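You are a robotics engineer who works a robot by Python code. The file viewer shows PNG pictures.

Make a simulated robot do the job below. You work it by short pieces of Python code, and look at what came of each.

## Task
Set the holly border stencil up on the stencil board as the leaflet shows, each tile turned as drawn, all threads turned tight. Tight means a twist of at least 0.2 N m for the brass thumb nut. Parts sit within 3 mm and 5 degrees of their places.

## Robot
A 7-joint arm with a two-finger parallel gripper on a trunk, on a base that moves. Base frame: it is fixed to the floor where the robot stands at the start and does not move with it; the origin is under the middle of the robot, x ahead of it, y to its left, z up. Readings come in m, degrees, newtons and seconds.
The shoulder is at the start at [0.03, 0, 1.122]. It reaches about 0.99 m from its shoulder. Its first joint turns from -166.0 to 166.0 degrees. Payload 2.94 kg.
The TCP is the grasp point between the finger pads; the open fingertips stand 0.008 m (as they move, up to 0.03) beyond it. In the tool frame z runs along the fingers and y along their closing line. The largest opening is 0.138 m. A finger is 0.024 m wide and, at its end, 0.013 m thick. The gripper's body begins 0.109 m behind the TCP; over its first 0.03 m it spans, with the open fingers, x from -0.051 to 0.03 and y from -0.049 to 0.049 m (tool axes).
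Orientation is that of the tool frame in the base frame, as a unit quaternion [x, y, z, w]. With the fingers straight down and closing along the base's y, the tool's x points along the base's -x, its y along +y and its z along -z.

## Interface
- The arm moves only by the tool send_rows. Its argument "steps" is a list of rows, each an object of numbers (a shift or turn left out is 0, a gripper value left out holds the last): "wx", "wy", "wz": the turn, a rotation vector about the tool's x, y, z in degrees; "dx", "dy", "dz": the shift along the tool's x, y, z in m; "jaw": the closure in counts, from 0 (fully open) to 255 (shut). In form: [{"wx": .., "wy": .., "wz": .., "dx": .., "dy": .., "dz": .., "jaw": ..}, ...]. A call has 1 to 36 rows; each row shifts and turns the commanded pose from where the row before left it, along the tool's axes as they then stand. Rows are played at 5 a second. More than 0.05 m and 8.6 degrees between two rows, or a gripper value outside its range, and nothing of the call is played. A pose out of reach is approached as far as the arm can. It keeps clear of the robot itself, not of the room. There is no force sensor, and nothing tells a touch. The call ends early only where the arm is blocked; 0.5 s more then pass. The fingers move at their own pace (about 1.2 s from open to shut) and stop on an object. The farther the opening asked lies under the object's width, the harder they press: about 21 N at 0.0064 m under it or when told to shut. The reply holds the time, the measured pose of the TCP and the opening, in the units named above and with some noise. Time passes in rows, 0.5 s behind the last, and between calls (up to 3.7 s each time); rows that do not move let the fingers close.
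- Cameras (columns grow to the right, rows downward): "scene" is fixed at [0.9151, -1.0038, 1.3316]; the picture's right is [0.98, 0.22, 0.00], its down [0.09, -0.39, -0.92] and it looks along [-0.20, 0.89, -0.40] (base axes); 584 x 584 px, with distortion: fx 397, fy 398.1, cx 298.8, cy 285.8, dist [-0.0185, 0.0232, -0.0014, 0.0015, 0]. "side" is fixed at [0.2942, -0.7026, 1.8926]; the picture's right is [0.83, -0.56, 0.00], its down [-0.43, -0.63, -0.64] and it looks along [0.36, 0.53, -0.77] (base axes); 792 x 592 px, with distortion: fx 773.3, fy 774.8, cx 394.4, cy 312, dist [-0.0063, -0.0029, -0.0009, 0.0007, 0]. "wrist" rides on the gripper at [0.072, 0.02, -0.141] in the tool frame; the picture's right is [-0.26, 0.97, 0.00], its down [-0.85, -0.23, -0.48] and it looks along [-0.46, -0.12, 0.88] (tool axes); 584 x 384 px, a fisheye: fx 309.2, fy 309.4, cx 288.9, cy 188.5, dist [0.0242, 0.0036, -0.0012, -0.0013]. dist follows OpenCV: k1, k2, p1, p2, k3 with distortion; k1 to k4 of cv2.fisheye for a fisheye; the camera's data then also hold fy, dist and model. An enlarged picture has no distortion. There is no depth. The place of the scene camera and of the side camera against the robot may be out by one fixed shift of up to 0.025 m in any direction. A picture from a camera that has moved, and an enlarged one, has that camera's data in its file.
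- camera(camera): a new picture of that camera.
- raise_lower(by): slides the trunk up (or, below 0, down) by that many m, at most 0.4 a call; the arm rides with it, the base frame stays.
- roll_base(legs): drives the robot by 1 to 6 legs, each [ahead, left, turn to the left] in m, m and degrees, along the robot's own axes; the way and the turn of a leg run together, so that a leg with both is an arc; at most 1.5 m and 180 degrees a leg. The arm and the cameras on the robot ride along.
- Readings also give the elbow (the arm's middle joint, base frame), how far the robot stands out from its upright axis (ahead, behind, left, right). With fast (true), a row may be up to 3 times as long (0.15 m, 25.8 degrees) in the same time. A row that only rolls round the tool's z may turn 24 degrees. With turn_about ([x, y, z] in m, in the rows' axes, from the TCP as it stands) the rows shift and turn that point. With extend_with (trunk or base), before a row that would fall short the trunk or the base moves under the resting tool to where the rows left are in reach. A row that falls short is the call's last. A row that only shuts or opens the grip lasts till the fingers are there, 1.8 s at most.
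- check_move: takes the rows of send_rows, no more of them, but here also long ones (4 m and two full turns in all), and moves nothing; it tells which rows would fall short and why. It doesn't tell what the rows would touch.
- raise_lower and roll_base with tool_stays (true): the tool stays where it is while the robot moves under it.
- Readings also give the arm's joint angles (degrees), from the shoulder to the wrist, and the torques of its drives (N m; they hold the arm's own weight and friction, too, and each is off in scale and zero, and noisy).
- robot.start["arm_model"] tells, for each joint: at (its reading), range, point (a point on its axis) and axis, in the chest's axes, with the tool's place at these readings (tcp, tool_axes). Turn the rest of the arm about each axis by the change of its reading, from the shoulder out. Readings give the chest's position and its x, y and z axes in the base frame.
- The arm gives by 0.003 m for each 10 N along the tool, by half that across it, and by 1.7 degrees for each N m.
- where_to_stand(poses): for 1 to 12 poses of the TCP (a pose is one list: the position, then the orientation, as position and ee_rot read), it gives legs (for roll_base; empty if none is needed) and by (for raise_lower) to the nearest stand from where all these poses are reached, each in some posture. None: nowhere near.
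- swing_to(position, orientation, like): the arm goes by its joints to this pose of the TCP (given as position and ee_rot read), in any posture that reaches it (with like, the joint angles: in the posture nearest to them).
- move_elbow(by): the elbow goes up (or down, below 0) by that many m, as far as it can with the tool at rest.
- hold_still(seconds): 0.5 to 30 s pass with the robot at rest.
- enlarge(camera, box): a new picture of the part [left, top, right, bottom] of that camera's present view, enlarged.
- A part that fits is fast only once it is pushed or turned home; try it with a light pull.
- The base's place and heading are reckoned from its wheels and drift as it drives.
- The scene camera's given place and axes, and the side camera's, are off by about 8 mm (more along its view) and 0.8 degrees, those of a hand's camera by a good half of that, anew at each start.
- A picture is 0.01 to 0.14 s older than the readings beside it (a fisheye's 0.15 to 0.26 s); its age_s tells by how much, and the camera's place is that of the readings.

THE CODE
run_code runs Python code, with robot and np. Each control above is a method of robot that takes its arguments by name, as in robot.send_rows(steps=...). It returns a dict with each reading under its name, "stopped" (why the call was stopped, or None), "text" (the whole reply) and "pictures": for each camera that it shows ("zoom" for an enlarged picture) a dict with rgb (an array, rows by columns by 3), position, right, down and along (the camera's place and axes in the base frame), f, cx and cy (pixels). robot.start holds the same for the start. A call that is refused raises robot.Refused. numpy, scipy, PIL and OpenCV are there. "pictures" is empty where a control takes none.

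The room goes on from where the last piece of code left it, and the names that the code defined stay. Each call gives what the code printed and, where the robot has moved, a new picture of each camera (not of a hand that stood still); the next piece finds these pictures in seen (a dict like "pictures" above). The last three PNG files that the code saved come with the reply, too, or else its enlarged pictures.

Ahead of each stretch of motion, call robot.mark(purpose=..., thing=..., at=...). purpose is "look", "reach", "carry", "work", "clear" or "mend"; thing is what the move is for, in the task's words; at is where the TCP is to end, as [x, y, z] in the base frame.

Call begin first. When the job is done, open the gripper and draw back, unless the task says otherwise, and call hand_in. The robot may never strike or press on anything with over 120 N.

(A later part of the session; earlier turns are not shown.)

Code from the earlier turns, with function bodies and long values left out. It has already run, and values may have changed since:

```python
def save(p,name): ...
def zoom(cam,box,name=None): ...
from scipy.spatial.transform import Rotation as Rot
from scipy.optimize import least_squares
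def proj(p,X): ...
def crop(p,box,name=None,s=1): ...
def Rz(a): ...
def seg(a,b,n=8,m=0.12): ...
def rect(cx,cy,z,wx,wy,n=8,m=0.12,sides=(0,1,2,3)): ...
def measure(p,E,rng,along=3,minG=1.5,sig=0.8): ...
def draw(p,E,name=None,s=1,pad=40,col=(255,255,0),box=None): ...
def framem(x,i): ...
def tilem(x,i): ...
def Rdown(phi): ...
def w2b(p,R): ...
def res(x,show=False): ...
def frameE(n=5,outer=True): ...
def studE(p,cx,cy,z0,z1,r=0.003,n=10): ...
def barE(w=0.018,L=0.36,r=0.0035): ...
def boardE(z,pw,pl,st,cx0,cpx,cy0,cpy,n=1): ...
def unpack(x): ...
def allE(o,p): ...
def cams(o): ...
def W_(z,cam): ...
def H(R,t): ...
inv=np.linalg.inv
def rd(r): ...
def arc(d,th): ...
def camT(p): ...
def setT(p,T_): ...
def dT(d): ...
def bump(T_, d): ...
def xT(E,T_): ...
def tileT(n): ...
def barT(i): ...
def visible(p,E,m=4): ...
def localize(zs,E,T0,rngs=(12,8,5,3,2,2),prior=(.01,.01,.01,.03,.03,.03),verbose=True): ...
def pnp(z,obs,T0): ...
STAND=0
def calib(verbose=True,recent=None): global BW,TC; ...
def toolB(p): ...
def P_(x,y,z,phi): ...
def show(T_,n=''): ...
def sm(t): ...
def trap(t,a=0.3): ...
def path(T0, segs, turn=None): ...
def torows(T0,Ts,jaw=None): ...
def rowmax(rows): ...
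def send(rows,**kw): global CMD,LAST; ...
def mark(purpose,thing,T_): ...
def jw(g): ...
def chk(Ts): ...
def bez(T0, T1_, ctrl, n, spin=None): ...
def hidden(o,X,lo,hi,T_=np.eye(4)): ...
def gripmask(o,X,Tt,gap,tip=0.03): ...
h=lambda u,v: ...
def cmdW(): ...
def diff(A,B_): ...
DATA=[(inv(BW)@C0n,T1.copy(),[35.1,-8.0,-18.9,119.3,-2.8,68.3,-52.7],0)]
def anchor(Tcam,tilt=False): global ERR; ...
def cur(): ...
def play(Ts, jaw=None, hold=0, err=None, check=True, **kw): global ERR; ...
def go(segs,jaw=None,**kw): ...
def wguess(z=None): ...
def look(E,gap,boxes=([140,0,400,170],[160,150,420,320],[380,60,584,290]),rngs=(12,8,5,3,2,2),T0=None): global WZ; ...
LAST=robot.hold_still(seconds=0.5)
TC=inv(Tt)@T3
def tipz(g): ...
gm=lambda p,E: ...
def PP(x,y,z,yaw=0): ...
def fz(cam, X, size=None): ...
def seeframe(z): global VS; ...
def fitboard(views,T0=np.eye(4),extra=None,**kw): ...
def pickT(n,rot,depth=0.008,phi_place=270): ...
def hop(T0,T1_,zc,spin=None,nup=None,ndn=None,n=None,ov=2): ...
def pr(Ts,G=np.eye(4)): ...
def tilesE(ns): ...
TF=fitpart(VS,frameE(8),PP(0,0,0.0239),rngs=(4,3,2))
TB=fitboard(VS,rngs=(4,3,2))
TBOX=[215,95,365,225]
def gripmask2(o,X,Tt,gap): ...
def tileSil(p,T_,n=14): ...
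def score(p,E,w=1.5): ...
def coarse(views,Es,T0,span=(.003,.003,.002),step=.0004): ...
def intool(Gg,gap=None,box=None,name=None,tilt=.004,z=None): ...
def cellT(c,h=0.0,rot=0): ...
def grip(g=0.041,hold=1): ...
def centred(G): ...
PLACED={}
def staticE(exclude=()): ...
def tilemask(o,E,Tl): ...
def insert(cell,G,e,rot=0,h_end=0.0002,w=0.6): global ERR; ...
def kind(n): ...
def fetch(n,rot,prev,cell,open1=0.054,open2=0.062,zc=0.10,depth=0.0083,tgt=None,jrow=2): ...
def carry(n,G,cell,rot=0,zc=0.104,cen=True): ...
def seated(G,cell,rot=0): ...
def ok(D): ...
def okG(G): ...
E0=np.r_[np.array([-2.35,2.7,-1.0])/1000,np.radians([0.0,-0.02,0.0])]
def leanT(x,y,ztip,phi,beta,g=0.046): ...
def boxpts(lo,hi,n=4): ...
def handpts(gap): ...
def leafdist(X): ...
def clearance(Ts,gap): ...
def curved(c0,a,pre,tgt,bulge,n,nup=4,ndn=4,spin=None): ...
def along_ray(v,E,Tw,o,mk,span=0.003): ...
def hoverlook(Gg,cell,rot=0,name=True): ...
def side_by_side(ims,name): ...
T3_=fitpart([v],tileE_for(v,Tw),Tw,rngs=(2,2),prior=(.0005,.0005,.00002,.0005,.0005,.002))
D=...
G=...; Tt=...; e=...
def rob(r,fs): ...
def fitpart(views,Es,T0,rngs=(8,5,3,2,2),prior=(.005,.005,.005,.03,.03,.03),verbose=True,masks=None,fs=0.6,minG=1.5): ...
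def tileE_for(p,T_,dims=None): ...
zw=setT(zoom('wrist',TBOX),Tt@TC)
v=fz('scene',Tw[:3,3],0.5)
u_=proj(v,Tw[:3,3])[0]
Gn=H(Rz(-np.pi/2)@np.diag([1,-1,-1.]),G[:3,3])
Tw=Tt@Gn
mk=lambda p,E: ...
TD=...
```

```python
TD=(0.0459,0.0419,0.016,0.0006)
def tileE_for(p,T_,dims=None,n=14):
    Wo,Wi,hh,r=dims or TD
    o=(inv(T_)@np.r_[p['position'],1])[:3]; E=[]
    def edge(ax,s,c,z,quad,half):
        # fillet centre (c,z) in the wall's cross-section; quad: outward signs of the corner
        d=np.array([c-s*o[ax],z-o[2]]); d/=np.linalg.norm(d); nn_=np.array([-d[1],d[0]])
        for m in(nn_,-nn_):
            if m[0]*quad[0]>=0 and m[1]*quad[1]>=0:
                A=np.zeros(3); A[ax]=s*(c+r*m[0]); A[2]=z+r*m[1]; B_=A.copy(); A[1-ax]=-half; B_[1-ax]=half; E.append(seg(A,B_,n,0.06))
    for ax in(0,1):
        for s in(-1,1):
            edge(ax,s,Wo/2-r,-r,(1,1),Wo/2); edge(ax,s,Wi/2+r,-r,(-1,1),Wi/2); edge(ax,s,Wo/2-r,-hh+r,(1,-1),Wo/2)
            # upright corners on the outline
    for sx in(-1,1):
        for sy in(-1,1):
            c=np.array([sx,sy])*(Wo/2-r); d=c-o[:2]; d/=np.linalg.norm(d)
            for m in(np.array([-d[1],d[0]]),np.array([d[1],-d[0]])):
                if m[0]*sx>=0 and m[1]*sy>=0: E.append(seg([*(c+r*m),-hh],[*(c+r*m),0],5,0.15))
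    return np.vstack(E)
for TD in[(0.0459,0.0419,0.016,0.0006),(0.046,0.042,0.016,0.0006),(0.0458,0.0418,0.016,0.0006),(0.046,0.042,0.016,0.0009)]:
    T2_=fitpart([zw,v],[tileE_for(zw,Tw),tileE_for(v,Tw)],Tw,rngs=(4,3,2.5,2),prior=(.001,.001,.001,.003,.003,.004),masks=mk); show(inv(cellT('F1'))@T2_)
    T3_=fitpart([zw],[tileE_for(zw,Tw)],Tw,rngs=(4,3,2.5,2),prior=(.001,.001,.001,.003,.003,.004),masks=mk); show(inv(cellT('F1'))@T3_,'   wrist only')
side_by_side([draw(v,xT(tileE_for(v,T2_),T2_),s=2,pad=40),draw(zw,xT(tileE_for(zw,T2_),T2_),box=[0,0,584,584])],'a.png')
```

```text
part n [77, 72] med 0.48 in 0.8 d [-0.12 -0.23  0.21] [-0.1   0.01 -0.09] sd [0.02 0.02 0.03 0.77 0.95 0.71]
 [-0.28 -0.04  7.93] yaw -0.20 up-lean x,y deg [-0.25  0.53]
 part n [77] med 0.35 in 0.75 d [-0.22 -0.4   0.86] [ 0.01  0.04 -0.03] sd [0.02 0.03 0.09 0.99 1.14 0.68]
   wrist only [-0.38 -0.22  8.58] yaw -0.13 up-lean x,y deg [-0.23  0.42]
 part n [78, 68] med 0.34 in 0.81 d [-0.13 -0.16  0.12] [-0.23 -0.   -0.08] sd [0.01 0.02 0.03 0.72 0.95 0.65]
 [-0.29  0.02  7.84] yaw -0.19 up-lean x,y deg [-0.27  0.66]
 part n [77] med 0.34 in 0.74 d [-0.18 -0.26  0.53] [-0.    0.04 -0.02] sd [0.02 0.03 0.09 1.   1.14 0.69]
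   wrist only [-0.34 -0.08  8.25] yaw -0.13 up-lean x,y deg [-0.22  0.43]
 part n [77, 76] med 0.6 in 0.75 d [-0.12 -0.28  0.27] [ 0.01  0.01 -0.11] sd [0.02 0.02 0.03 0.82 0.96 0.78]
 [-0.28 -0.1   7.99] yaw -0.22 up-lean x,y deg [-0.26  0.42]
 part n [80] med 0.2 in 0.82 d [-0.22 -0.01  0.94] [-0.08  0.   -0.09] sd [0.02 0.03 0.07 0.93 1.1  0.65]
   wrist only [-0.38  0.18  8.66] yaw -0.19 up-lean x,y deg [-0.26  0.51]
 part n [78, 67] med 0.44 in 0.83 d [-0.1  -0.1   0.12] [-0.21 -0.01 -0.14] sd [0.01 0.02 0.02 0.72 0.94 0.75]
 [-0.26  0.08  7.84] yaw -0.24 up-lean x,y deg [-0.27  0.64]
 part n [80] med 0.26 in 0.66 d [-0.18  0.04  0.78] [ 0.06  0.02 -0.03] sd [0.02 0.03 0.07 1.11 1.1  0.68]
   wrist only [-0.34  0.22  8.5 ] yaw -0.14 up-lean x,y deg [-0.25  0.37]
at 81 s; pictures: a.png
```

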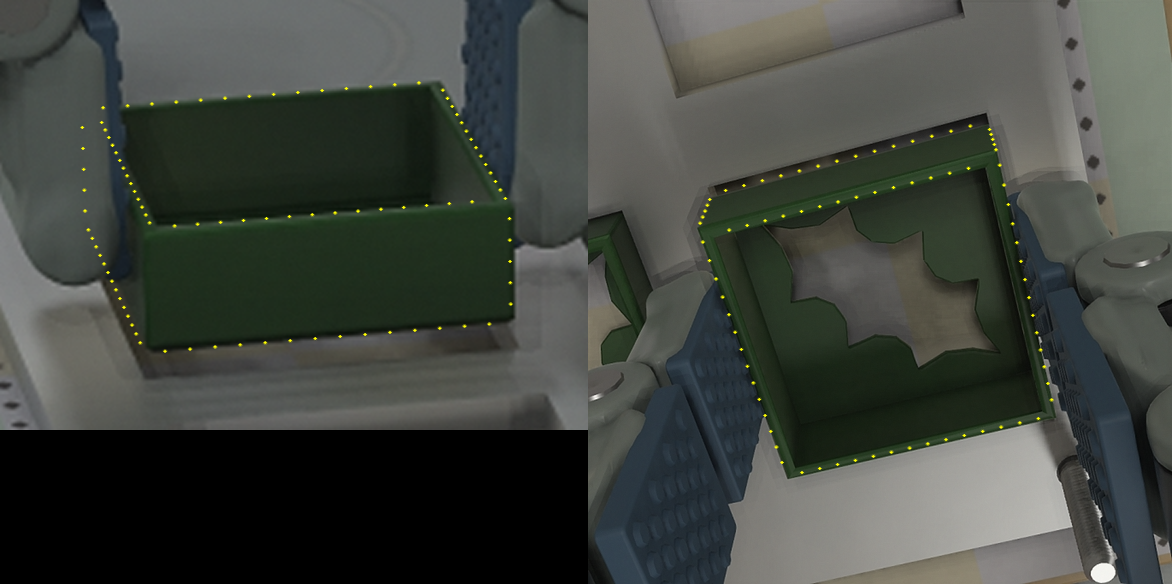

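```python
TD=(0.046,0.042,0.016,0.0006)
T2_=fitpart([zw,v],[tileE_for(zw,Tw),tileE_for(v,Tw)],Tw,rngs=(4,3,2.5,2),prior=(.001,.001,.001,.001,.001,.004),masks=mk)
G=inv(Tt)@T2_
def intool(Gg,gap=None,box=None,name=None,tilt=.002,z=None):
    z=z or setT(zoom('wrist',box or TBOX),TC); gap=gap or LAST['finger_gap']
    mk=lambda p,E: gripmask2(p['position'],E,np.eye(4),gap)
    E=tileE_for(z,Gg); Ec=E[~mk(z,xT(E,Gg))]
    G_=coarse([z],[Ec],Gg)
    G_=fitpart([z],E,G_,rngs=(5,4,3,2),prior=(.002,.002,.002,tilt,tilt,.02),masks=mk)
    if name: draw(z,xT(E,G_),name,box=[0,0,584,584])
    return G_,z
def hoverlook(Gg,cell,rot=0,name=True):
    G_,z=intool(Gg)
    T0=wguess(); zs=[z,zoom('wrist',[130,0,450,210])]
    E=staticE(); o=T0[:3,3]
    E=E[~gripmask2(o,E,cur(),LAST['finger_gap'])&~tilemask(o,E,[cur()@G_]+list(PLACED.values()))]
    Tc=localize(zs,E,T0,rngs=(12,8,5,3,2,2)); Tt=Tc@inv(TC)
    e=diff(Tt,cmdW()); DATA.append((cmdW(),Tc.copy(),LAST['joint angles'],STAND)); print(' seen-cmd',(e[:3]*1000).round(2),np.degrees(e[3:]).round(2))
    Tw=Tt@G_; ref=cellT(cell); un=H(Rz(-np.radians(rot)),[0,0,0]); show(inv(ref)@Tw@un,'tile vs seat (wrist)')
    v=fz('scene',Tw[:3,3]); mk=lambda p,E: gripmask2(p['position'],E,Tt,LAST['finger_gap'])|(tilemask(p['position'],E,list(PLACED.values())) if p.get('cam') else False)
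    zw=setT(z,Tc); Tw=along_ray(v,tileE_for(v,Tw),Tw,Tc[:3,3],mk)
    T2_=fitpart([zw,v],[tileE_for(zw,Tw),tileE_for(v,Tw)],Tw,rngs=(2.5,2,2),prior=(.001,.001,.001,.001,.001,.004),masks=mk)
    show(inv(ref)@T2_@un,'tile vs seat (both)')
    if name: side_by_side([draw(v,xT(tileE_for(v,T2_),T2_),s=3,pad=60),draw(zw,xT(tileE_for(zw,T2_),T2_),box=[0,0,584,584])],'a.png')
    return inv(Tt)@T2_,Tt,e
def centred(G):
    yaw=np.round(np.arctan2(G[1,0],G[0,0])/(np.pi/2))*np.pi/2
    R=Rot.from_rotvec([0,np.arctan2(-G[0,2],-G[2,2]),0]).as_matrix()@Rz(yaw)@np.diag([1,-1,-1.])
    return H(R,[G[0,3],0.0003,G[2,3]])
def carry(n,G,cell,rot=0,zc=0.104):
    grip(hold=0); G=centred(G)
    mark('carry',kind(n),cellT(cell,0,rot)@inv(G))
    Ts=hop(cur(),cellT(cell,0.0077,rot)@inv(G),zc); pr(Ts,G)
    play(Ts,hold=2,err=E0)
    return hoverlook(G,cell,rot)
r=insert('F1',G,e,w=0.25,h_end=0.0004)
D,e2=seated(G,'F1')
```

```text
part n [78, 67] med 0.32 in 0.77 d [-0.14 -0.2   0.19] [-0.04  0.   -0.08] sd [0.01 0.02 0.03 0.37 0.39 0.61]
t 82.7 rows 7 stopped None gap 0.0461 read-cmd mm [-2.5  0.   0.5] q [-20.1, 32.4, 27.5, 107.1, -20.4, 45.2, -31.5] tq [0.35, -16.6, 2.03, -7.27, 0.01, 0.11, -0.03] trunk [-0.343, 0.111]
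 loc n 133 med 0.18 d [-1.82 -1.04 -0.02] [ 0.09 -0.38 -0.17] sd [0.3  0.16 0.09 0.86 1.63 0.51]
 seen-cmd [-3.09  1.79 -0.76] [ 0.1  -0.47 -0.2 ]
tile vs seat if no slip [-0.52 -0.84  0.62] yaw -0.17 up-lean x,y deg [-0.38 -0.09]
 part n [96, 80] med 0.47 in 0.84 d [0.03 0.34 0.16] [-0.02  0.03  0.2 ] sd [0.01 0.02 0.04 0.66 0.75 0.81]
tile vs seat [-0.49 -0.51  0.77] yaw 0.02 up-lean x,y deg [-0.34 -0.07]
at 83 s; pictures: scene, wrist, side, d.png
```

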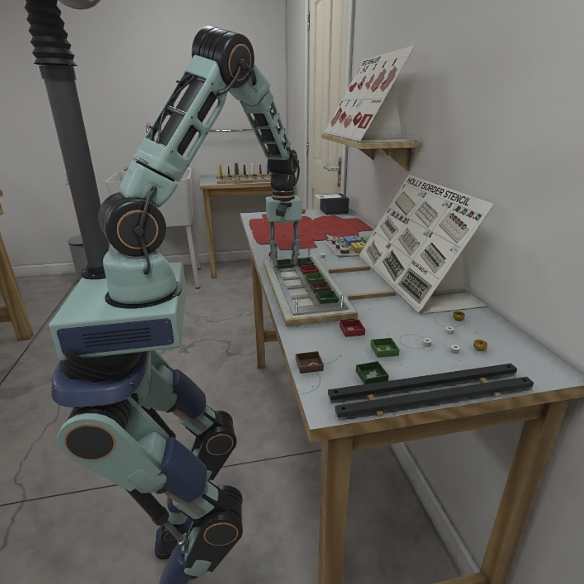

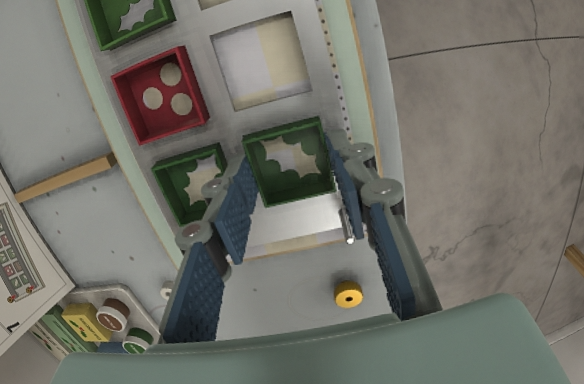

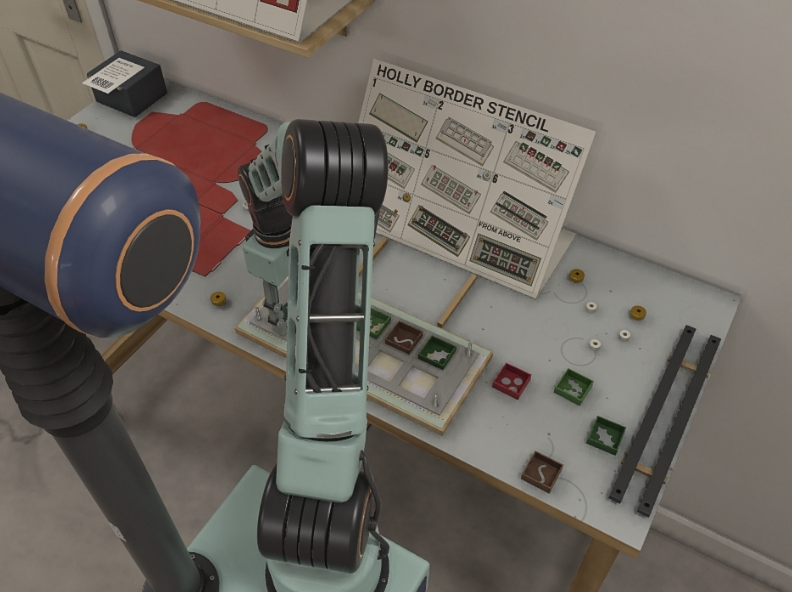

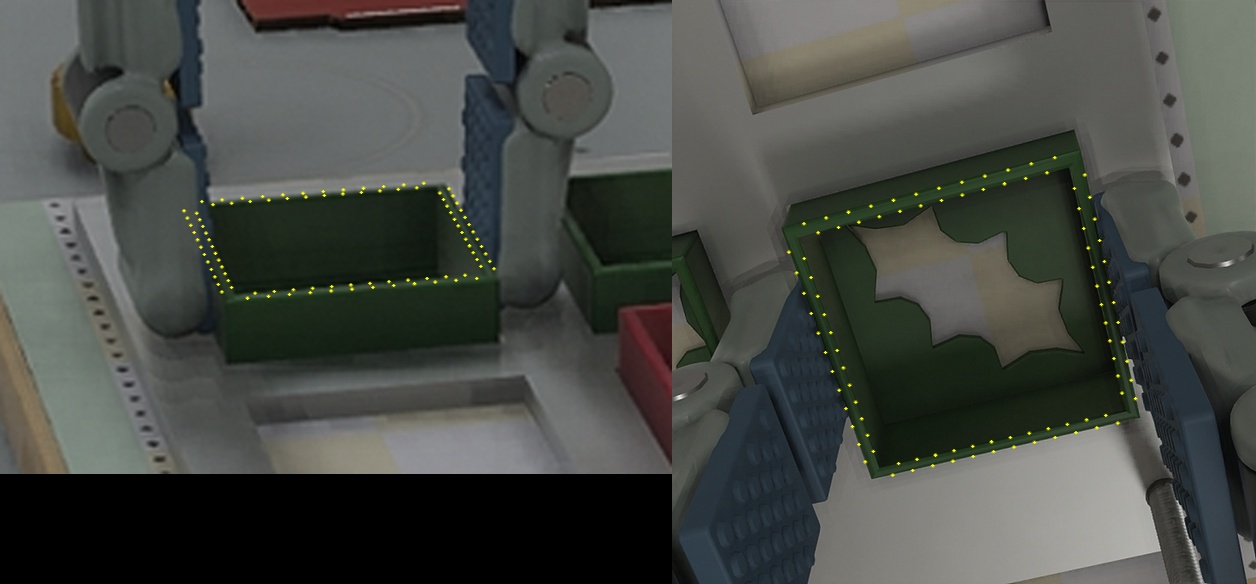

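```python
def reframe():
    global TF,TB
    VS=[fz('side',[0,-.11,.024]),fz('side',[0,.13,.024]),fz('scene',[0,-.1,.024])]
    mk=lambda p,E: tilemask(p['position'],E,list(PLACED.values()))|gripmask2(p['position'],E,cur(),LAST['finger_gap'])
    E=[frameE(8,outer=True)]*3
    T_=fitpart(VS,E,TF,rngs=(3,2,2),masks=mk,prior=(.001,.001,1e-5,1e-5,1e-5,.004)); show(T_,'frame'); TF=T_
    TB=fitboard(VS,TB,rngs=(3,2),masks=mk); show(TB,'board')
if ok(D):
    G=fetch('vine2',90,kind('leaf1'),'F1',open1=0.0495,zc=0.10,depth=0.008)
    reframe()
    if okG(G): G,Tt,e=carry('vine2',G,'F2',90)
```

```text
t 83.3 rows 1 stopped None gap 0.049 read-cmd mm [-2.5 -0.   0.4] q [-20.1, 32.4, 27.5, 107.1, -20.4, 45.2, -31.5] tq [0.36, -16.67, 2.1, -6.97, 0.03, 0.02, 0.02] trunk [-0.343, 0.111]
-31 123 62 | -31 123 78 | -32 113 94 | -34 83 100 | -37 44 100 | -41 4 100 | -44 -36 100 | -47 -76 100 | -50 -116 100 | -53 -156 100 | -57 -196 100 | -60 -236 100 | -63 -276 100 | -66 -316 100 | -68 -346 95 | -69 -356 79 | -69 -356 58 | -69 -356 43 | -69 -356 38
t 87.7 rows 21 stopped None gap 0.0622 read-cmd mm [-0.4  0.2  1.9] q [24.6, 18.5, -2.9, 131.0, 1.3, 30.6, -27.6] tq [0.72, -12.19, -0.19, -6.3, 0.08, -0.04, -0.06] trunk [-0.343, 0.111]
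 part n [79] med 0.24 in 0.9 d [-0.43  0.1   0.11] [0.   0.   0.21] sd [0.03 0.02 0.07 0.77 0.7  0.69]
tile in tool [ 0.57  0.3  22.33] yaw -179.79 up-lean x,y deg [ 0. -0.]
wanted [ 0.    0.   21.82] yaw -180.00 up-lean x,y deg [-0. -0.]
 part n [81, 119, 52] med 0.23 in 0.9 d [ 0.17 -0.01  0.  ] [ 0.   -0.    0.03] sd [0.01 0.01 0.   0.   0.   0.12]
frame [ 0.12 -0.39 23.91] yaw 0.19 up-lean x,y deg [0.02 0.  ]
 part n [24, 42, 45] med 0.17 in 0.9 d [ 0.04 -0.    0.  ] [ 0. -0. -0.] sd [0.02 0.02 0.   0.   0.   0.16]
board [-0.22  0.14  0.  ] yaw 0.03 up-lean x,y deg [-0. -0.]
t 88.5 rows 1 stopped None gap 0.0461 read-cmd mm [-0.4  0.2  1.9] q [24.7, 18.5, -2.9, 131.0, 1.3, 30.6, -27.7] tq [0.45, -12.68, 0.11, -5.93, -0.01, -0.03, 0.0] trunk [-0.343, 0.111]
-70 -356 21 | -70 -356 37 | -70 -356 60 | -69 -347 76 | -67 -321 82 | -63 -286 82 | -60 -252 82 | -57 -217 82 | -54 -182 82 | -51 -147 82 | -47 -112 82 | -44 -78 82 | -41 -43 82 | -38 -8 82 | -34 27 82 | -32 53 77 | -31 62 62 | -31 62 47 | -31 62 42
t 92.8 rows 21 stopped None gap 0.0461 read-cmd mm [-0.9  0.6  0.1] q [-12.8, 26.9, 27.6, 114.3, -17.9, 43.2, -38.8] tq [-0.29, -14.34, 1.23, -7.19, -0.09, -0.12, 0.05] trunk [-0.343, 0.111]
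 part n [77] med 0.37 in 0.65 d [ 0.21  0.09 -0.76] [-0.02  0.08  0.12] sd [0.04 0.02 0.07 0.78 0.78 0.94]
 loc n 131 med 0.2 d [0.31 0.08 0.39] [-0.33  0.02 -0.15] sd [0.34 0.43 0.1  2.26 1.78 0.48]
 seen-cmd [-1.89  1.91 -1.03] [-0.33 -0.   -0.15]
tile vs seat (wrist) [ 0.16 -1.32  8.84] yaw -0.27 up-lean x,y deg [0.04 0.4 ]
 along ray 0.60
 part n [80, 75] med 0.22 in 0.86 d [ 0.16  0.22 -0.25] [0.   0.01 0.06] sd [0.02 0.02 0.03 0.37 0.39 0.62]
tile vs seat (both) [ 0.38 -0.86  8.04] yaw -0.21 up-lean x,y deg [0.05 0.4 ]
at 93 s; pictures: scene, wrist, side, a.png
```

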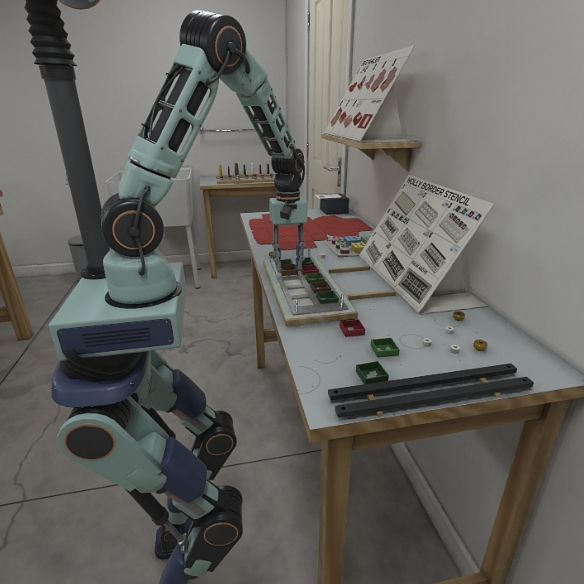

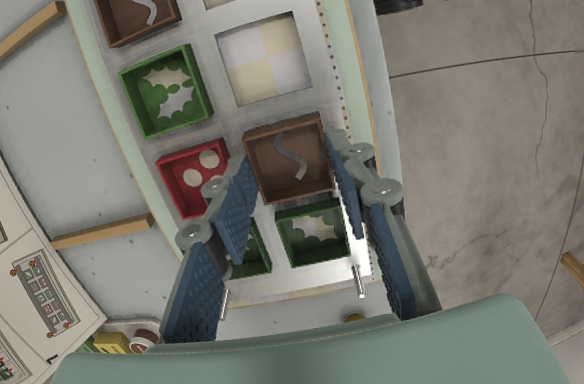

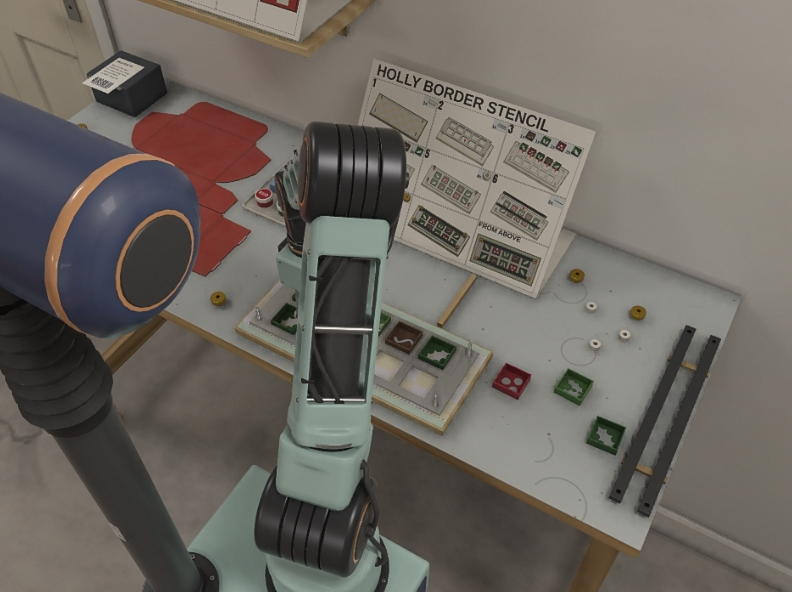

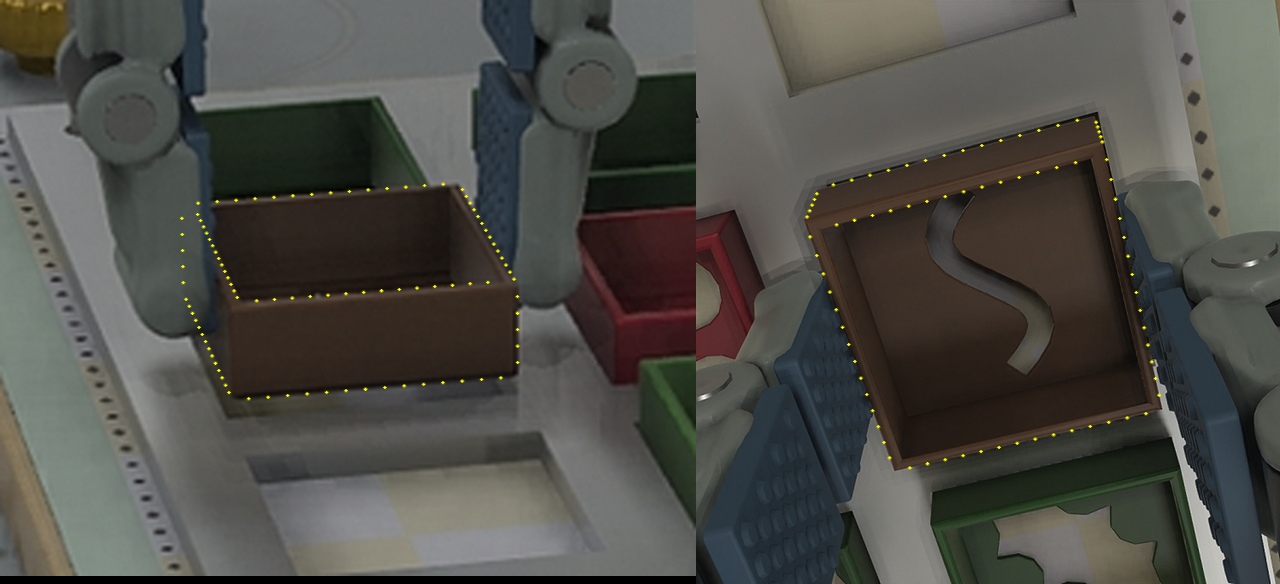

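```python
E0=np.r_[np.array([-2.35,2.35,-0.95])/1000,np.radians([0.0,-0.05,-0.05])]
r=insert('F2',G,e,rot=90,w=0.3,h_end=0.0004)
D,e2=seated(G,'F2',90)
if ok(D):
    G=fetch('dbl1',90,kind('vine2'),'F2',open1=0.0495,zc=0.10,depth=0.008)
    if okG(G): G,Tt,e=carry('dbl1',G,'F3',90)
```

```text
t 94.3 rows 7 stopped None gap 0.0461 read-cmd mm [-0.9  0.3  0.3] q [-13.0, 27.7, 27.3, 114.7, -18.4, 41.9, -38.7] tq [0.7, -14.99, 1.85, -6.91, 0.08, -0.07, -0.06] trunk [-0.343, 0.111]
 loc n 112 med 0.14 d [ 0.41 -0.14  0.35] [-0.08 -0.02  0.07] sd [0.36 0.43 0.1  2.36 1.93 0.46]
 seen-cmd [-1.84  1.91 -0.71] [-0.17 -0.06 -0.01]
tile vs seat if no slip [-0.34 -0.38  0.66] yaw 0.07 up-lean x,y deg [0.08 0.02]
 part n [96, 79] med 0.3 in 0.83 d [ 0.08 -0.04 -0.29] [0.03 0.04 0.21] sd [0.01 0.02 0.04 0.65 0.74 0.76]
tile vs seat [-0.38 -0.46  0.36] yaw 0.28 up-lean x,y deg [ 0.05 -0.02]
t 94.9 rows 1 stopped None gap 0.0491 read-cmd mm [-0.9  0.3  0.3] q [-13.0, 27.7, 27.3, 114.7, -18.4, 41.9, -38.7] tq [0.24, -15.07, 1.83, -7.05, 0.03, -0.04, -0.03] trunk [-0.343, 0.111]
-31 62 63 | -31 62 79 | -28 54 95 | -20 29 100 | -10 -5 100 | 1 -38 100 | 12 -72 100 | 22 -105 100 | 33 -138 100 | 43 -172 100 | 54 -205 100 | 64 -239 100 | 75 -272 100 | 86 -305 100 | 94 -330 95 | 96 -339 79 | 96 -339 58 | 96 -339 43 | 96 -339 38
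t 99.2 rows 21 stopped None gap 0.062 read-cmd mm [-0.2  0.5  0.9] q [17.3, 35.1, 0.3, 101.1, 0.0, 43.9, -13.3] tq [0.33, -19.02, -0.21, -7.2, 0.02, -0.17, 0.02] trunk [-0.343, 0.111]
 part n [74] med 0.28 in 0.88 d [-0.33 -0.24  0.32] [ 0.   -0.04  0.14] sd [0.03 0.02 0.07 0.78 0.72 0.81]
tile in tool [ 0.67  1.16 22.95] yaw -179.86 up-lean x,y deg [-0.04 -0.  ]
wanted [ 0.    0.   21.82] yaw -180.00 up-lean x,y deg [-0. -0.]
t 100.4 rows 1 stopped None gap 0.0461 read-cmd mm [-0.2  0.5  1. ] q [17.3, 35.1, 0.3, 101.1, 0.0, 43.9, -13.3] tq [0.48, -18.62, -0.1, -7.3, 0.03, -0.03, -0.04] trunk [-0.343, 0.111]
96 -338 20 | 96 -338 37 | 96 -338 59 | 93 -331 76 | 85 -310 81 | 74 -282 81 | 64 -254 81 | 53 -226 81 | 43 -198 81 | 32 -170 81 | 22 -141 81 | 11 -113 81 | 1 -85 81 | -10 -57 81 | -20 -29 81 | -28 -8 76 | -31 -0 62 | -31 -0 47 | -31 -0 42
t 104.7 rows 21 stopped None gap 0.0461 read-cmd mm [-0.7  0.2  0.4] q [-6.2, 22.4, 26.1, 120.9, -15.2, 39.9, -47.7] tq [0.55, -13.81, 1.22, -6.48, 0.03, 0.0, -0.02] trunk [-0.343, 0.111]
 part n [77] med 0.23 in 0.84 d [-0.3  -0.15  0.71] [ 0.02 -0.03 -0.19] sd [0.03 0.02 0.07 0.78 0.71 0.75]
 loc n 130 med 0.16 d [-0.54  0.88  0.25] [-0.17 -0.17 -0.12] sd [0.3  0.39 0.09 2.03 1.57 0.46]
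 seen-cmd [-2.33  2.76 -0.86] [-0.17 -0.22 -0.17]
tile vs seat (wrist) [0.03 0.44 8.68] yaw 0.08 up-lean x,y deg [-0.18  0.14]
 along ray 0.15
 part n [79, 74] med 0.22 in 0.86 d [ 0.08  0.   -0.03] [0.01 0.   0.05] sd [0.02 0.02 0.03 0.37 0.39 0.7 ]
tile vs seat (both) [0.13 0.51 8.51] yaw 0.13 up-lean x,y deg [-0.18  0.13]
at 105 s; pictures: scene, wrist, side, d.png, a.png
```

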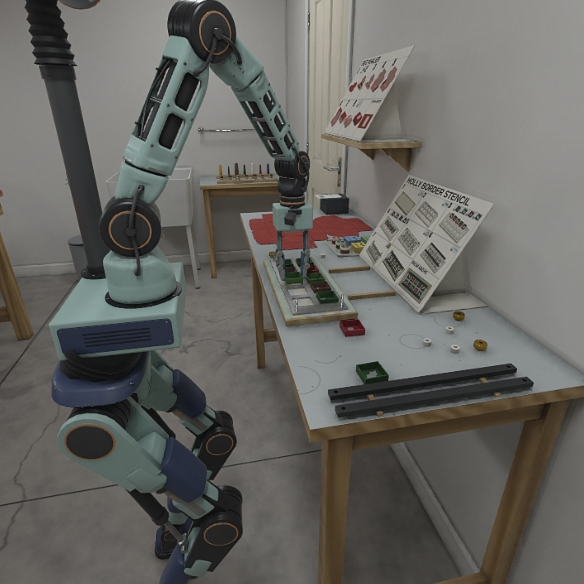

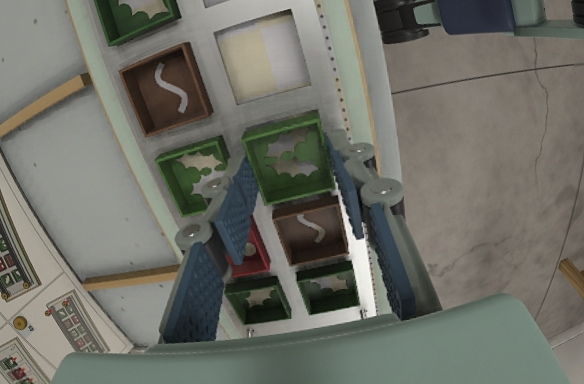

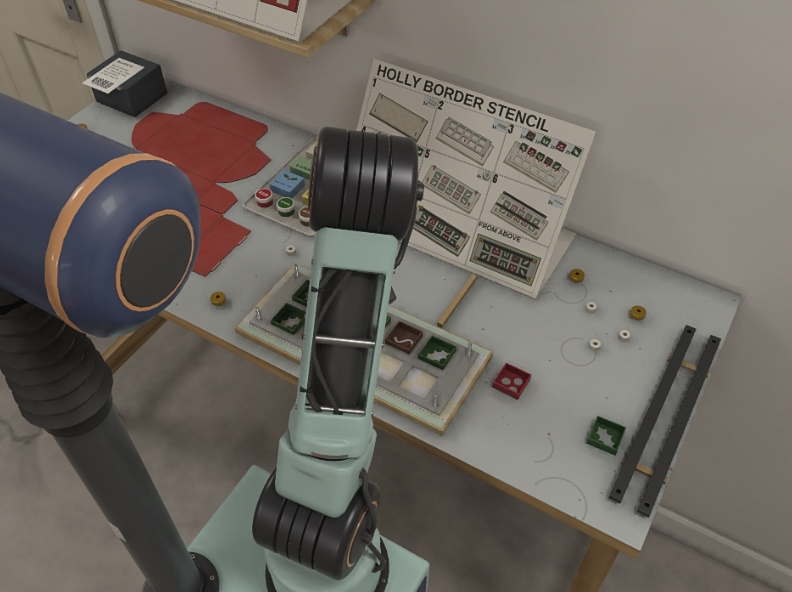

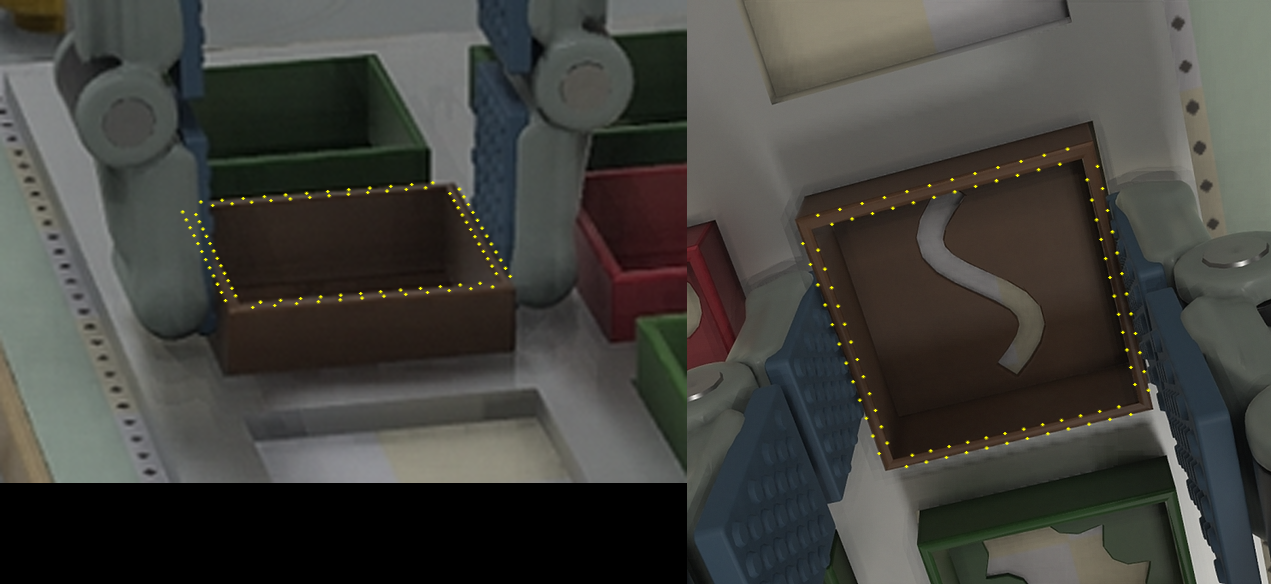

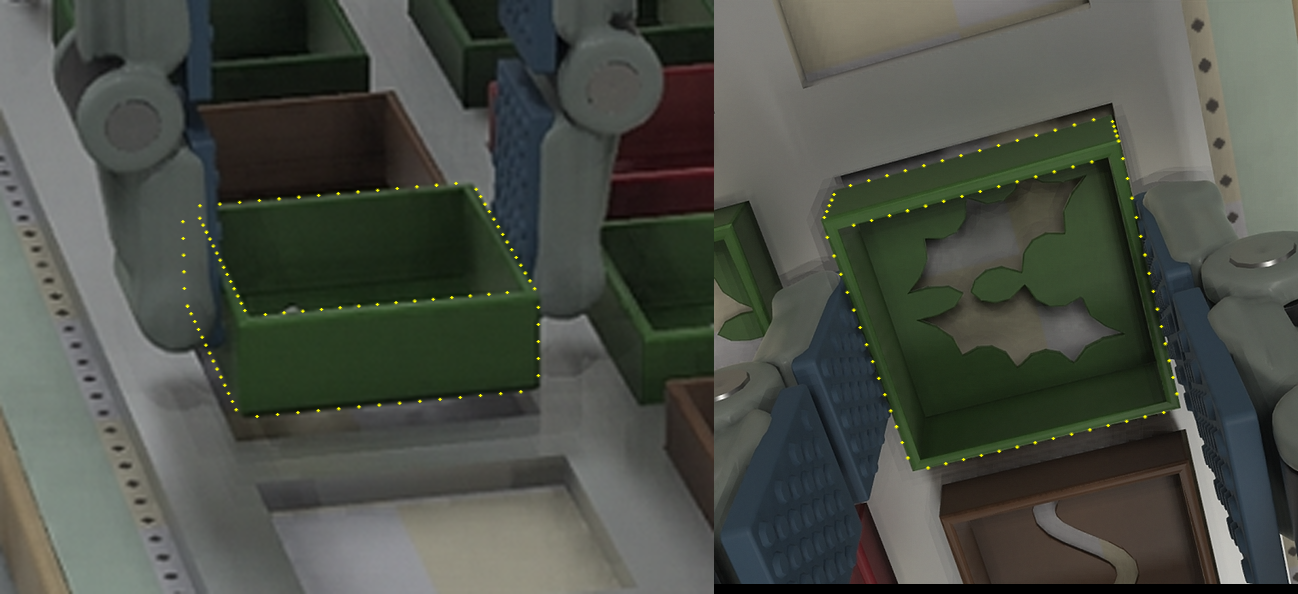

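```python
r=insert('F3',G,e,rot=90,w=0.25,h_end=0.0004)
D,e2=seated(G,'F3',90)
if ok(D):
    G=fetch('red1',90,kind('dbl1'),'F3',open1=0.0495,open2=0.056,zc=0.10,depth=0.008)
    if okG(G): G,Tt,e=carry('red1',G,'F4',90)
```

```text
t 106.2 rows 7 stopped None gap 0.0461 read-cmd mm [-0.9  0.2 -0.2] q [-6.5, 23.3, 25.6, 121.3, -15.9, 38.7, -47.1] tq [0.42, -14.17, 1.2, -6.78, -0.06, 0.06, 0.01] trunk [-0.343, 0.111]
 loc n 118 med 0.17 d [ 0.02 -0.22 -0.16] [ 0.01 -0.01  0.07] sd [0.26 0.36 0.09 2.01 1.41 0.46]
 seen-cmd [-2.4   2.27 -1.07] [-0.04 -0.1  -0.01]
tile vs seat if no slip [-0.18  0.05  0.25] yaw 0.07 up-lean x,y deg [-0.01  0.01]
 part n [96, 79] med 0.34 in 0.91 d [-0.01 -0.22  0.14] [0.02 0.01 0.14] sd [0.01 0.02 0.04 0.64 0.74 0.75]
tile vs seat [-0.39  0.07  0.4 ] yaw 0.21 up-lean x,y deg [-0.02 -0.  ]
t 106.8 rows 1 stopped None gap 0.0491 read-cmd mm [-0.8  0.1 -0.1] q [-6.5, 23.3, 25.6, 121.2, -15.9, 38.7, -47.1] tq [0.51, -13.48, 1.34, -6.65, 0.02, -0.06, -0.04] trunk [-0.343, 0.111]
-31 0 63 | -31 0 79 | -29 -5 95 | -23 -21 100 | -16 -41 100 | -9 -62 100 | -2 -83 100 | 6 -104 100 | 13 -124 100 | 20 -145 100 | 27 -166 100 | 35 -187 100 | 42 -207 100 | 49 -228 100 | 55 -244 95 | 56 -249 79 | 56 -249 58 | 56 -249 43 | 56 -249 38
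t 111.1 rows 21 stopped None gap 0.0564 read-cmd mm [-1.2 -0.1 -0.3] q [9.0, 28.3, 2.0, 113.9, -1.3, 37.6, -4.8] tq [0.54, -16.62, -0.11, -6.56, 0.07, -0.05, 0.0] trunk [-0.343, 0.111]
 part n [76] med 0.24 in 0.83 d [-0.23 -0.12 -0.11] [-0.01  0.02  0.11] sd [0.03 0.02 0.07 0.78 0.7  0.81]
tile in tool [ 0.37  0.88 22.11] yaw -179.89 up-lean x,y deg [0.02 0.01]
wanted [-0.    0.   21.82] yaw -180.00 up-lean x,y deg [-0. -0.]
t 112.3 rows 1 stopped None gap 0.0461 read-cmd mm [-1.3 -0.2 -0.2] q [9.0, 28.3, 2.0, 114.0, -1.3, 37.6, -4.8] tq [0.38, -16.43, 0.02, -6.82, 0.01, -0.08, -0.02] trunk [-0.343, 0.111]
56 -248 21 | 56 -248 38 | 56 -248 60 | 54 -245 76 | 49 -233 82 | 41 -217 82 | 34 -202 82 | 27 -186 82 | 20 -171 82 | 13 -155 82 | 5 -140 82 | -2 -124 82 | -9 -109 82 | -16 -94 82 | -23 -78 82 | -29 -66 77 | -31 -62 62 | -31 -62 47 | -31 -62 42
t 116.9 rows 21 stopped None gap 0.0461 read-cmd mm [-0.9  1.3  1.6] q [0.9, 18.8, 23.8, 126.0, -12.4, 37.4, -58.4] tq [0.6, -11.97, 0.87, -6.63, 0.12, 0.07, -0.05] trunk [-0.343, 0.111]
 part n [76] med 0.23 in 0.96 d [ 0.14  0.22 -0.53] [ 0.   -0.03  0.03] sd [0.03 0.01 0.07 0.77 0.7  0.73]
 loc n 143 med 0.2 d [-0.55  0.35  0.07] [-0.11 -0.14  0.14] sd [0.25 0.32 0.08 1.68 1.29 0.56]
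 seen-cmd [-2.73  2.47 -0.97] [-0.11 -0.19  0.09]
tile vs seat (wrist) [-0.35  0.14  8.61] yaw 0.11 up-lean x,y deg [-0.14  0.08]
 along ray -0.90
 part n [80, 72] med 0.46 in 0.88 d [ 0.07  0.17 -0.27] [-0.02  0.01  0.05] sd [0.01 0.02 0.04 0.38 0.39 0.66]
tile vs seat (both) [-0.38 -0.04  9.17] yaw 0.16 up-lean x,y deg [-0.13  0.1 ]
at 117 s; pictures: scene, wrist, side, d.png, a.png
```

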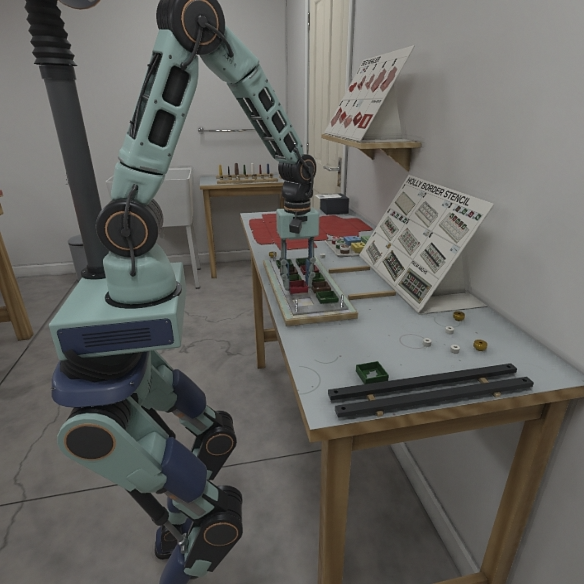

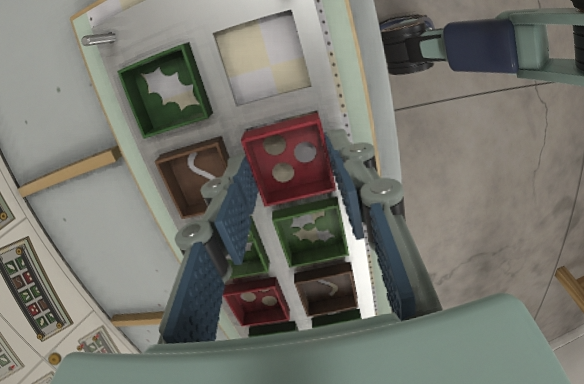

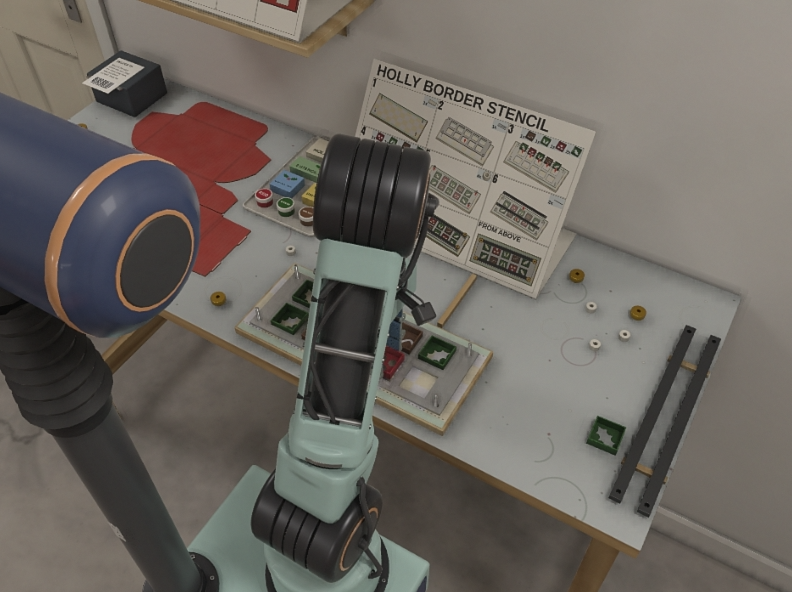

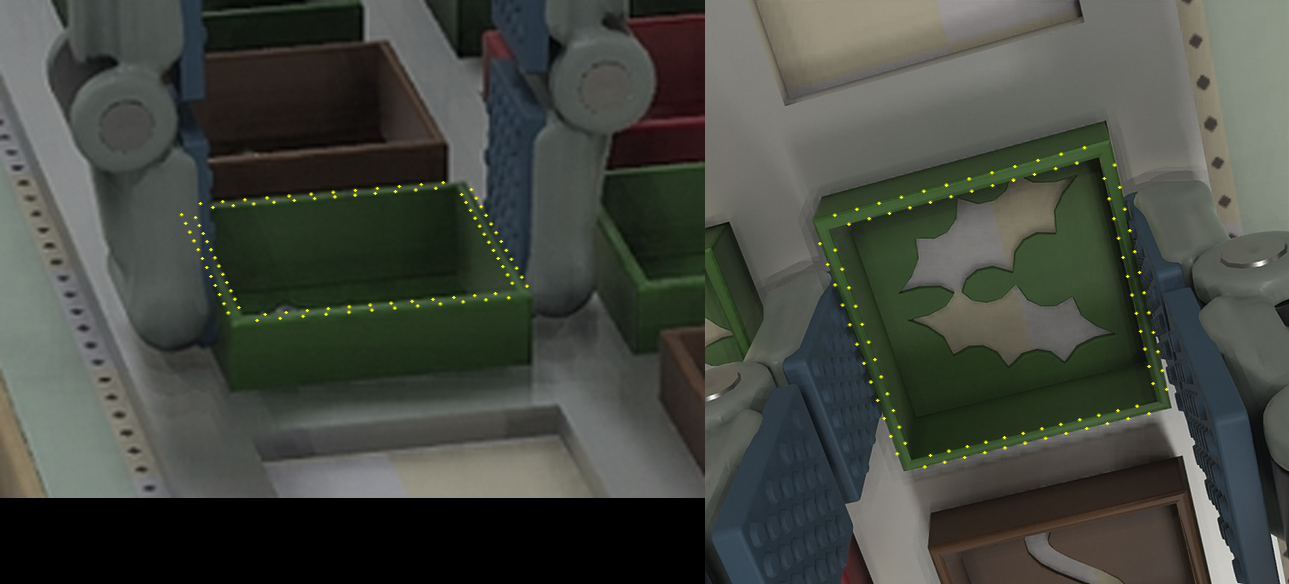

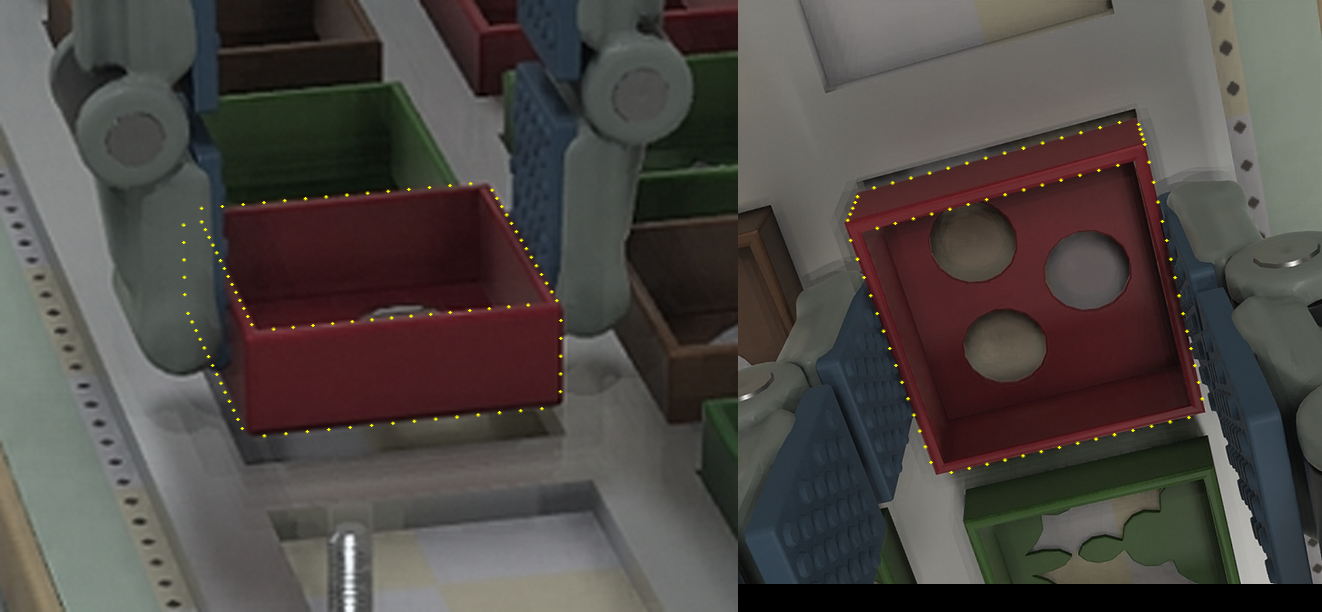

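```python
r=insert('F4',G,e,rot=90,w=0.25,h_end=0.0005)
D,e2=seated(G,'F4',90)
if ok(D):
    G=fetch('leaf2',0,kind('red1'),'F4',open1=0.0495,open2=0.060,zc=0.10,depth=0.0078)
    reframe()
    if okG(G): G,Tt,e=carry('leaf2',G,'F5',0)
```

```text
t 118.3 rows 7 stopped None gap 0.0461 read-cmd mm [-1.2  0.6  1.2] q [0.4, 20.0, 23.3, 126.2, -13.2, 36.0, -57.7] tq [0.51, -12.58, 1.17, -6.24, -0.02, -0.04, 0.03] trunk [-0.343, 0.111]
 loc n 121 med 0.16 d [-0.26  0.08  0.09] [-0.04 -0.08 -0.04] sd [0.29 0.31 0.09 1.7  1.59 0.57]
 seen-cmd [-2.45  2.36 -0.88] [-0.06 -0.17 -0.05]
tile vs seat if no slip [-0.04 -0.03  0.58] yaw -0.04 up-lean x,y deg [0.04 0.08]
 part n [96, 79] med 0.4 in 0.83 d [ 0.05 -0.04 -0.39] [-0.04 -0.01  0.2 ] sd [0.01 0.02 0.04 0.64 0.74 0.77]
tile vs seat [-0.08 -0.08  0.19] yaw 0.16 up-lean x,y deg [0.08 0.09]
t 118.9 rows 1 stopped None gap 0.0493 read-cmd mm [-1.2  0.6  1.2] q [0.4, 20.0, 23.3, 126.3, -13.2, 36.0, -57.7] tq [0.46, -12.66, 0.95, -6.32, -0.01, -0.03, 0.01] trunk [-0.343, 0.111]
-30 -62 61 | -30 -62 78 | -28 -72 94 | -23 -101 100 | -15 -141 100 | -8 -180 100 | -0 -219 100 | 7 -258 100 | 15 -298 100 | 22 -337 100 | 30 -376 100 | 36 -406 95 | 38 -416 79 | 38 -416 59 | 38 -416 43 | 38 -416 38
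t 122.6 rows 18 stopped None gap 0.0606 read-cmd mm [-1.8 -0.   0.3] q [39.3, 32.6, 14.1, 107.0, -11.1, 41.6, -111.9] tq [0.1, -17.74, 1.17, -6.85, 0.03, -0.14, 0.01] trunk [-0.343, 0.111]
 part n [80] med 0.22 in 0.96 d [-0.6  -0.28  1.18] [ 0.01  0.07 -0.04] sd [0.03 0.01 0.07 0.78 0.7  0.69]
tile in tool [-0.4  -0.08 22.  ] yaw -90.04 up-lean x,y deg [ 0.07 -0.01]
wanted [ 0.   -0.   22.02] yaw -90.00 up-lean x,y deg [ 0. -0.]
 part n [28, 69, 148] med 0.15 in 0.91 d [-0.06 -0.16 -0.  ] [-0.   -0.    0.03] sd [0.02 0.02 0.   0.   0.   0.15]
frame [ 0.05 -0.56 23.91] yaw 0.22 up-lean x,y deg [0.02 0.  ]
 part n [9, 44, 97] med 0.2 in 0.83 d [-0.01  0.   -0.  ] [-0.  0. -0.] sd [0.02 0.03 0.   0.   0.   0.19]
board [-0.23  0.14  0.  ] yaw 0.03 up-lean x,y deg [ 0. -0.]
t 123.4 rows 1 stopped None gap 0.0457 read-cmd mm [-1.8 -0.   0.3] q [39.3, 32.6, 14.1, 107.0, -11.1, 41.6, -111.9] tq [0.24, -17.37, 1.14, -7.09, -0.03, -0.02, -0.01] trunk [-0.343, 0.111]
37 -415 21 | 37 -415 38 | 37 -415 60 | 35 -405 76 | 28 -374 82 | 18 -332 82 | 8 -291 82 | -1 -249 82 | -11 -208 82 | -21 -166 82 | -28 -135 77 | -30 -125 62 | -30 -125 47 | -30 -125 42
t 126.7 rows 16 stopped None gap 0.0457 read-cmd mm [-0.4  0.2  1.1] q [11.3, 16.7, 24.3, 129.0, -11.4, 36.3, -68.8] tq [0.39, -12.39, 0.94, -6.58, 0.03, 0.02, -0.06] trunk [-0.343, 0.111]
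 part n [66] med 0.26 in 0.95 d [ 0.3   0.25 -0.31] [-0.02 -0.04 -0.12] sd [0.03 0.02 0.08 0.78 0.71 0.82]
 loc n 89 med 0.11 d [ 0.82 -1.28  0.47] [0.11 0.07 0.04] sd [0.61 0.55 0.28 2.93 3.01 0.56]
 seen-cmd [-1.76  1.37 -0.36] [ 0.11  0.02 -0.01]
tile vs seat (wrist) [ 0.11 -1.85  9.8 ] yaw 0.16 up-lean x,y deg [ 0.1  -0.16]
 along ray 1.20
 part n [67, 71] med 0.19 in 0.85 d [ 0.12 -0.21  0.22] [0.01 0.   0.08] sd [0.02 0.02 0.04 0.38 0.39 0.71]
tile vs seat (both) [ 0.35 -1.58  8.92] yaw 0.24 up-lean x,y deg [ 0.1  -0.16]
at 127 s; pictures: scene, wrist, side, d.png, a.png
```

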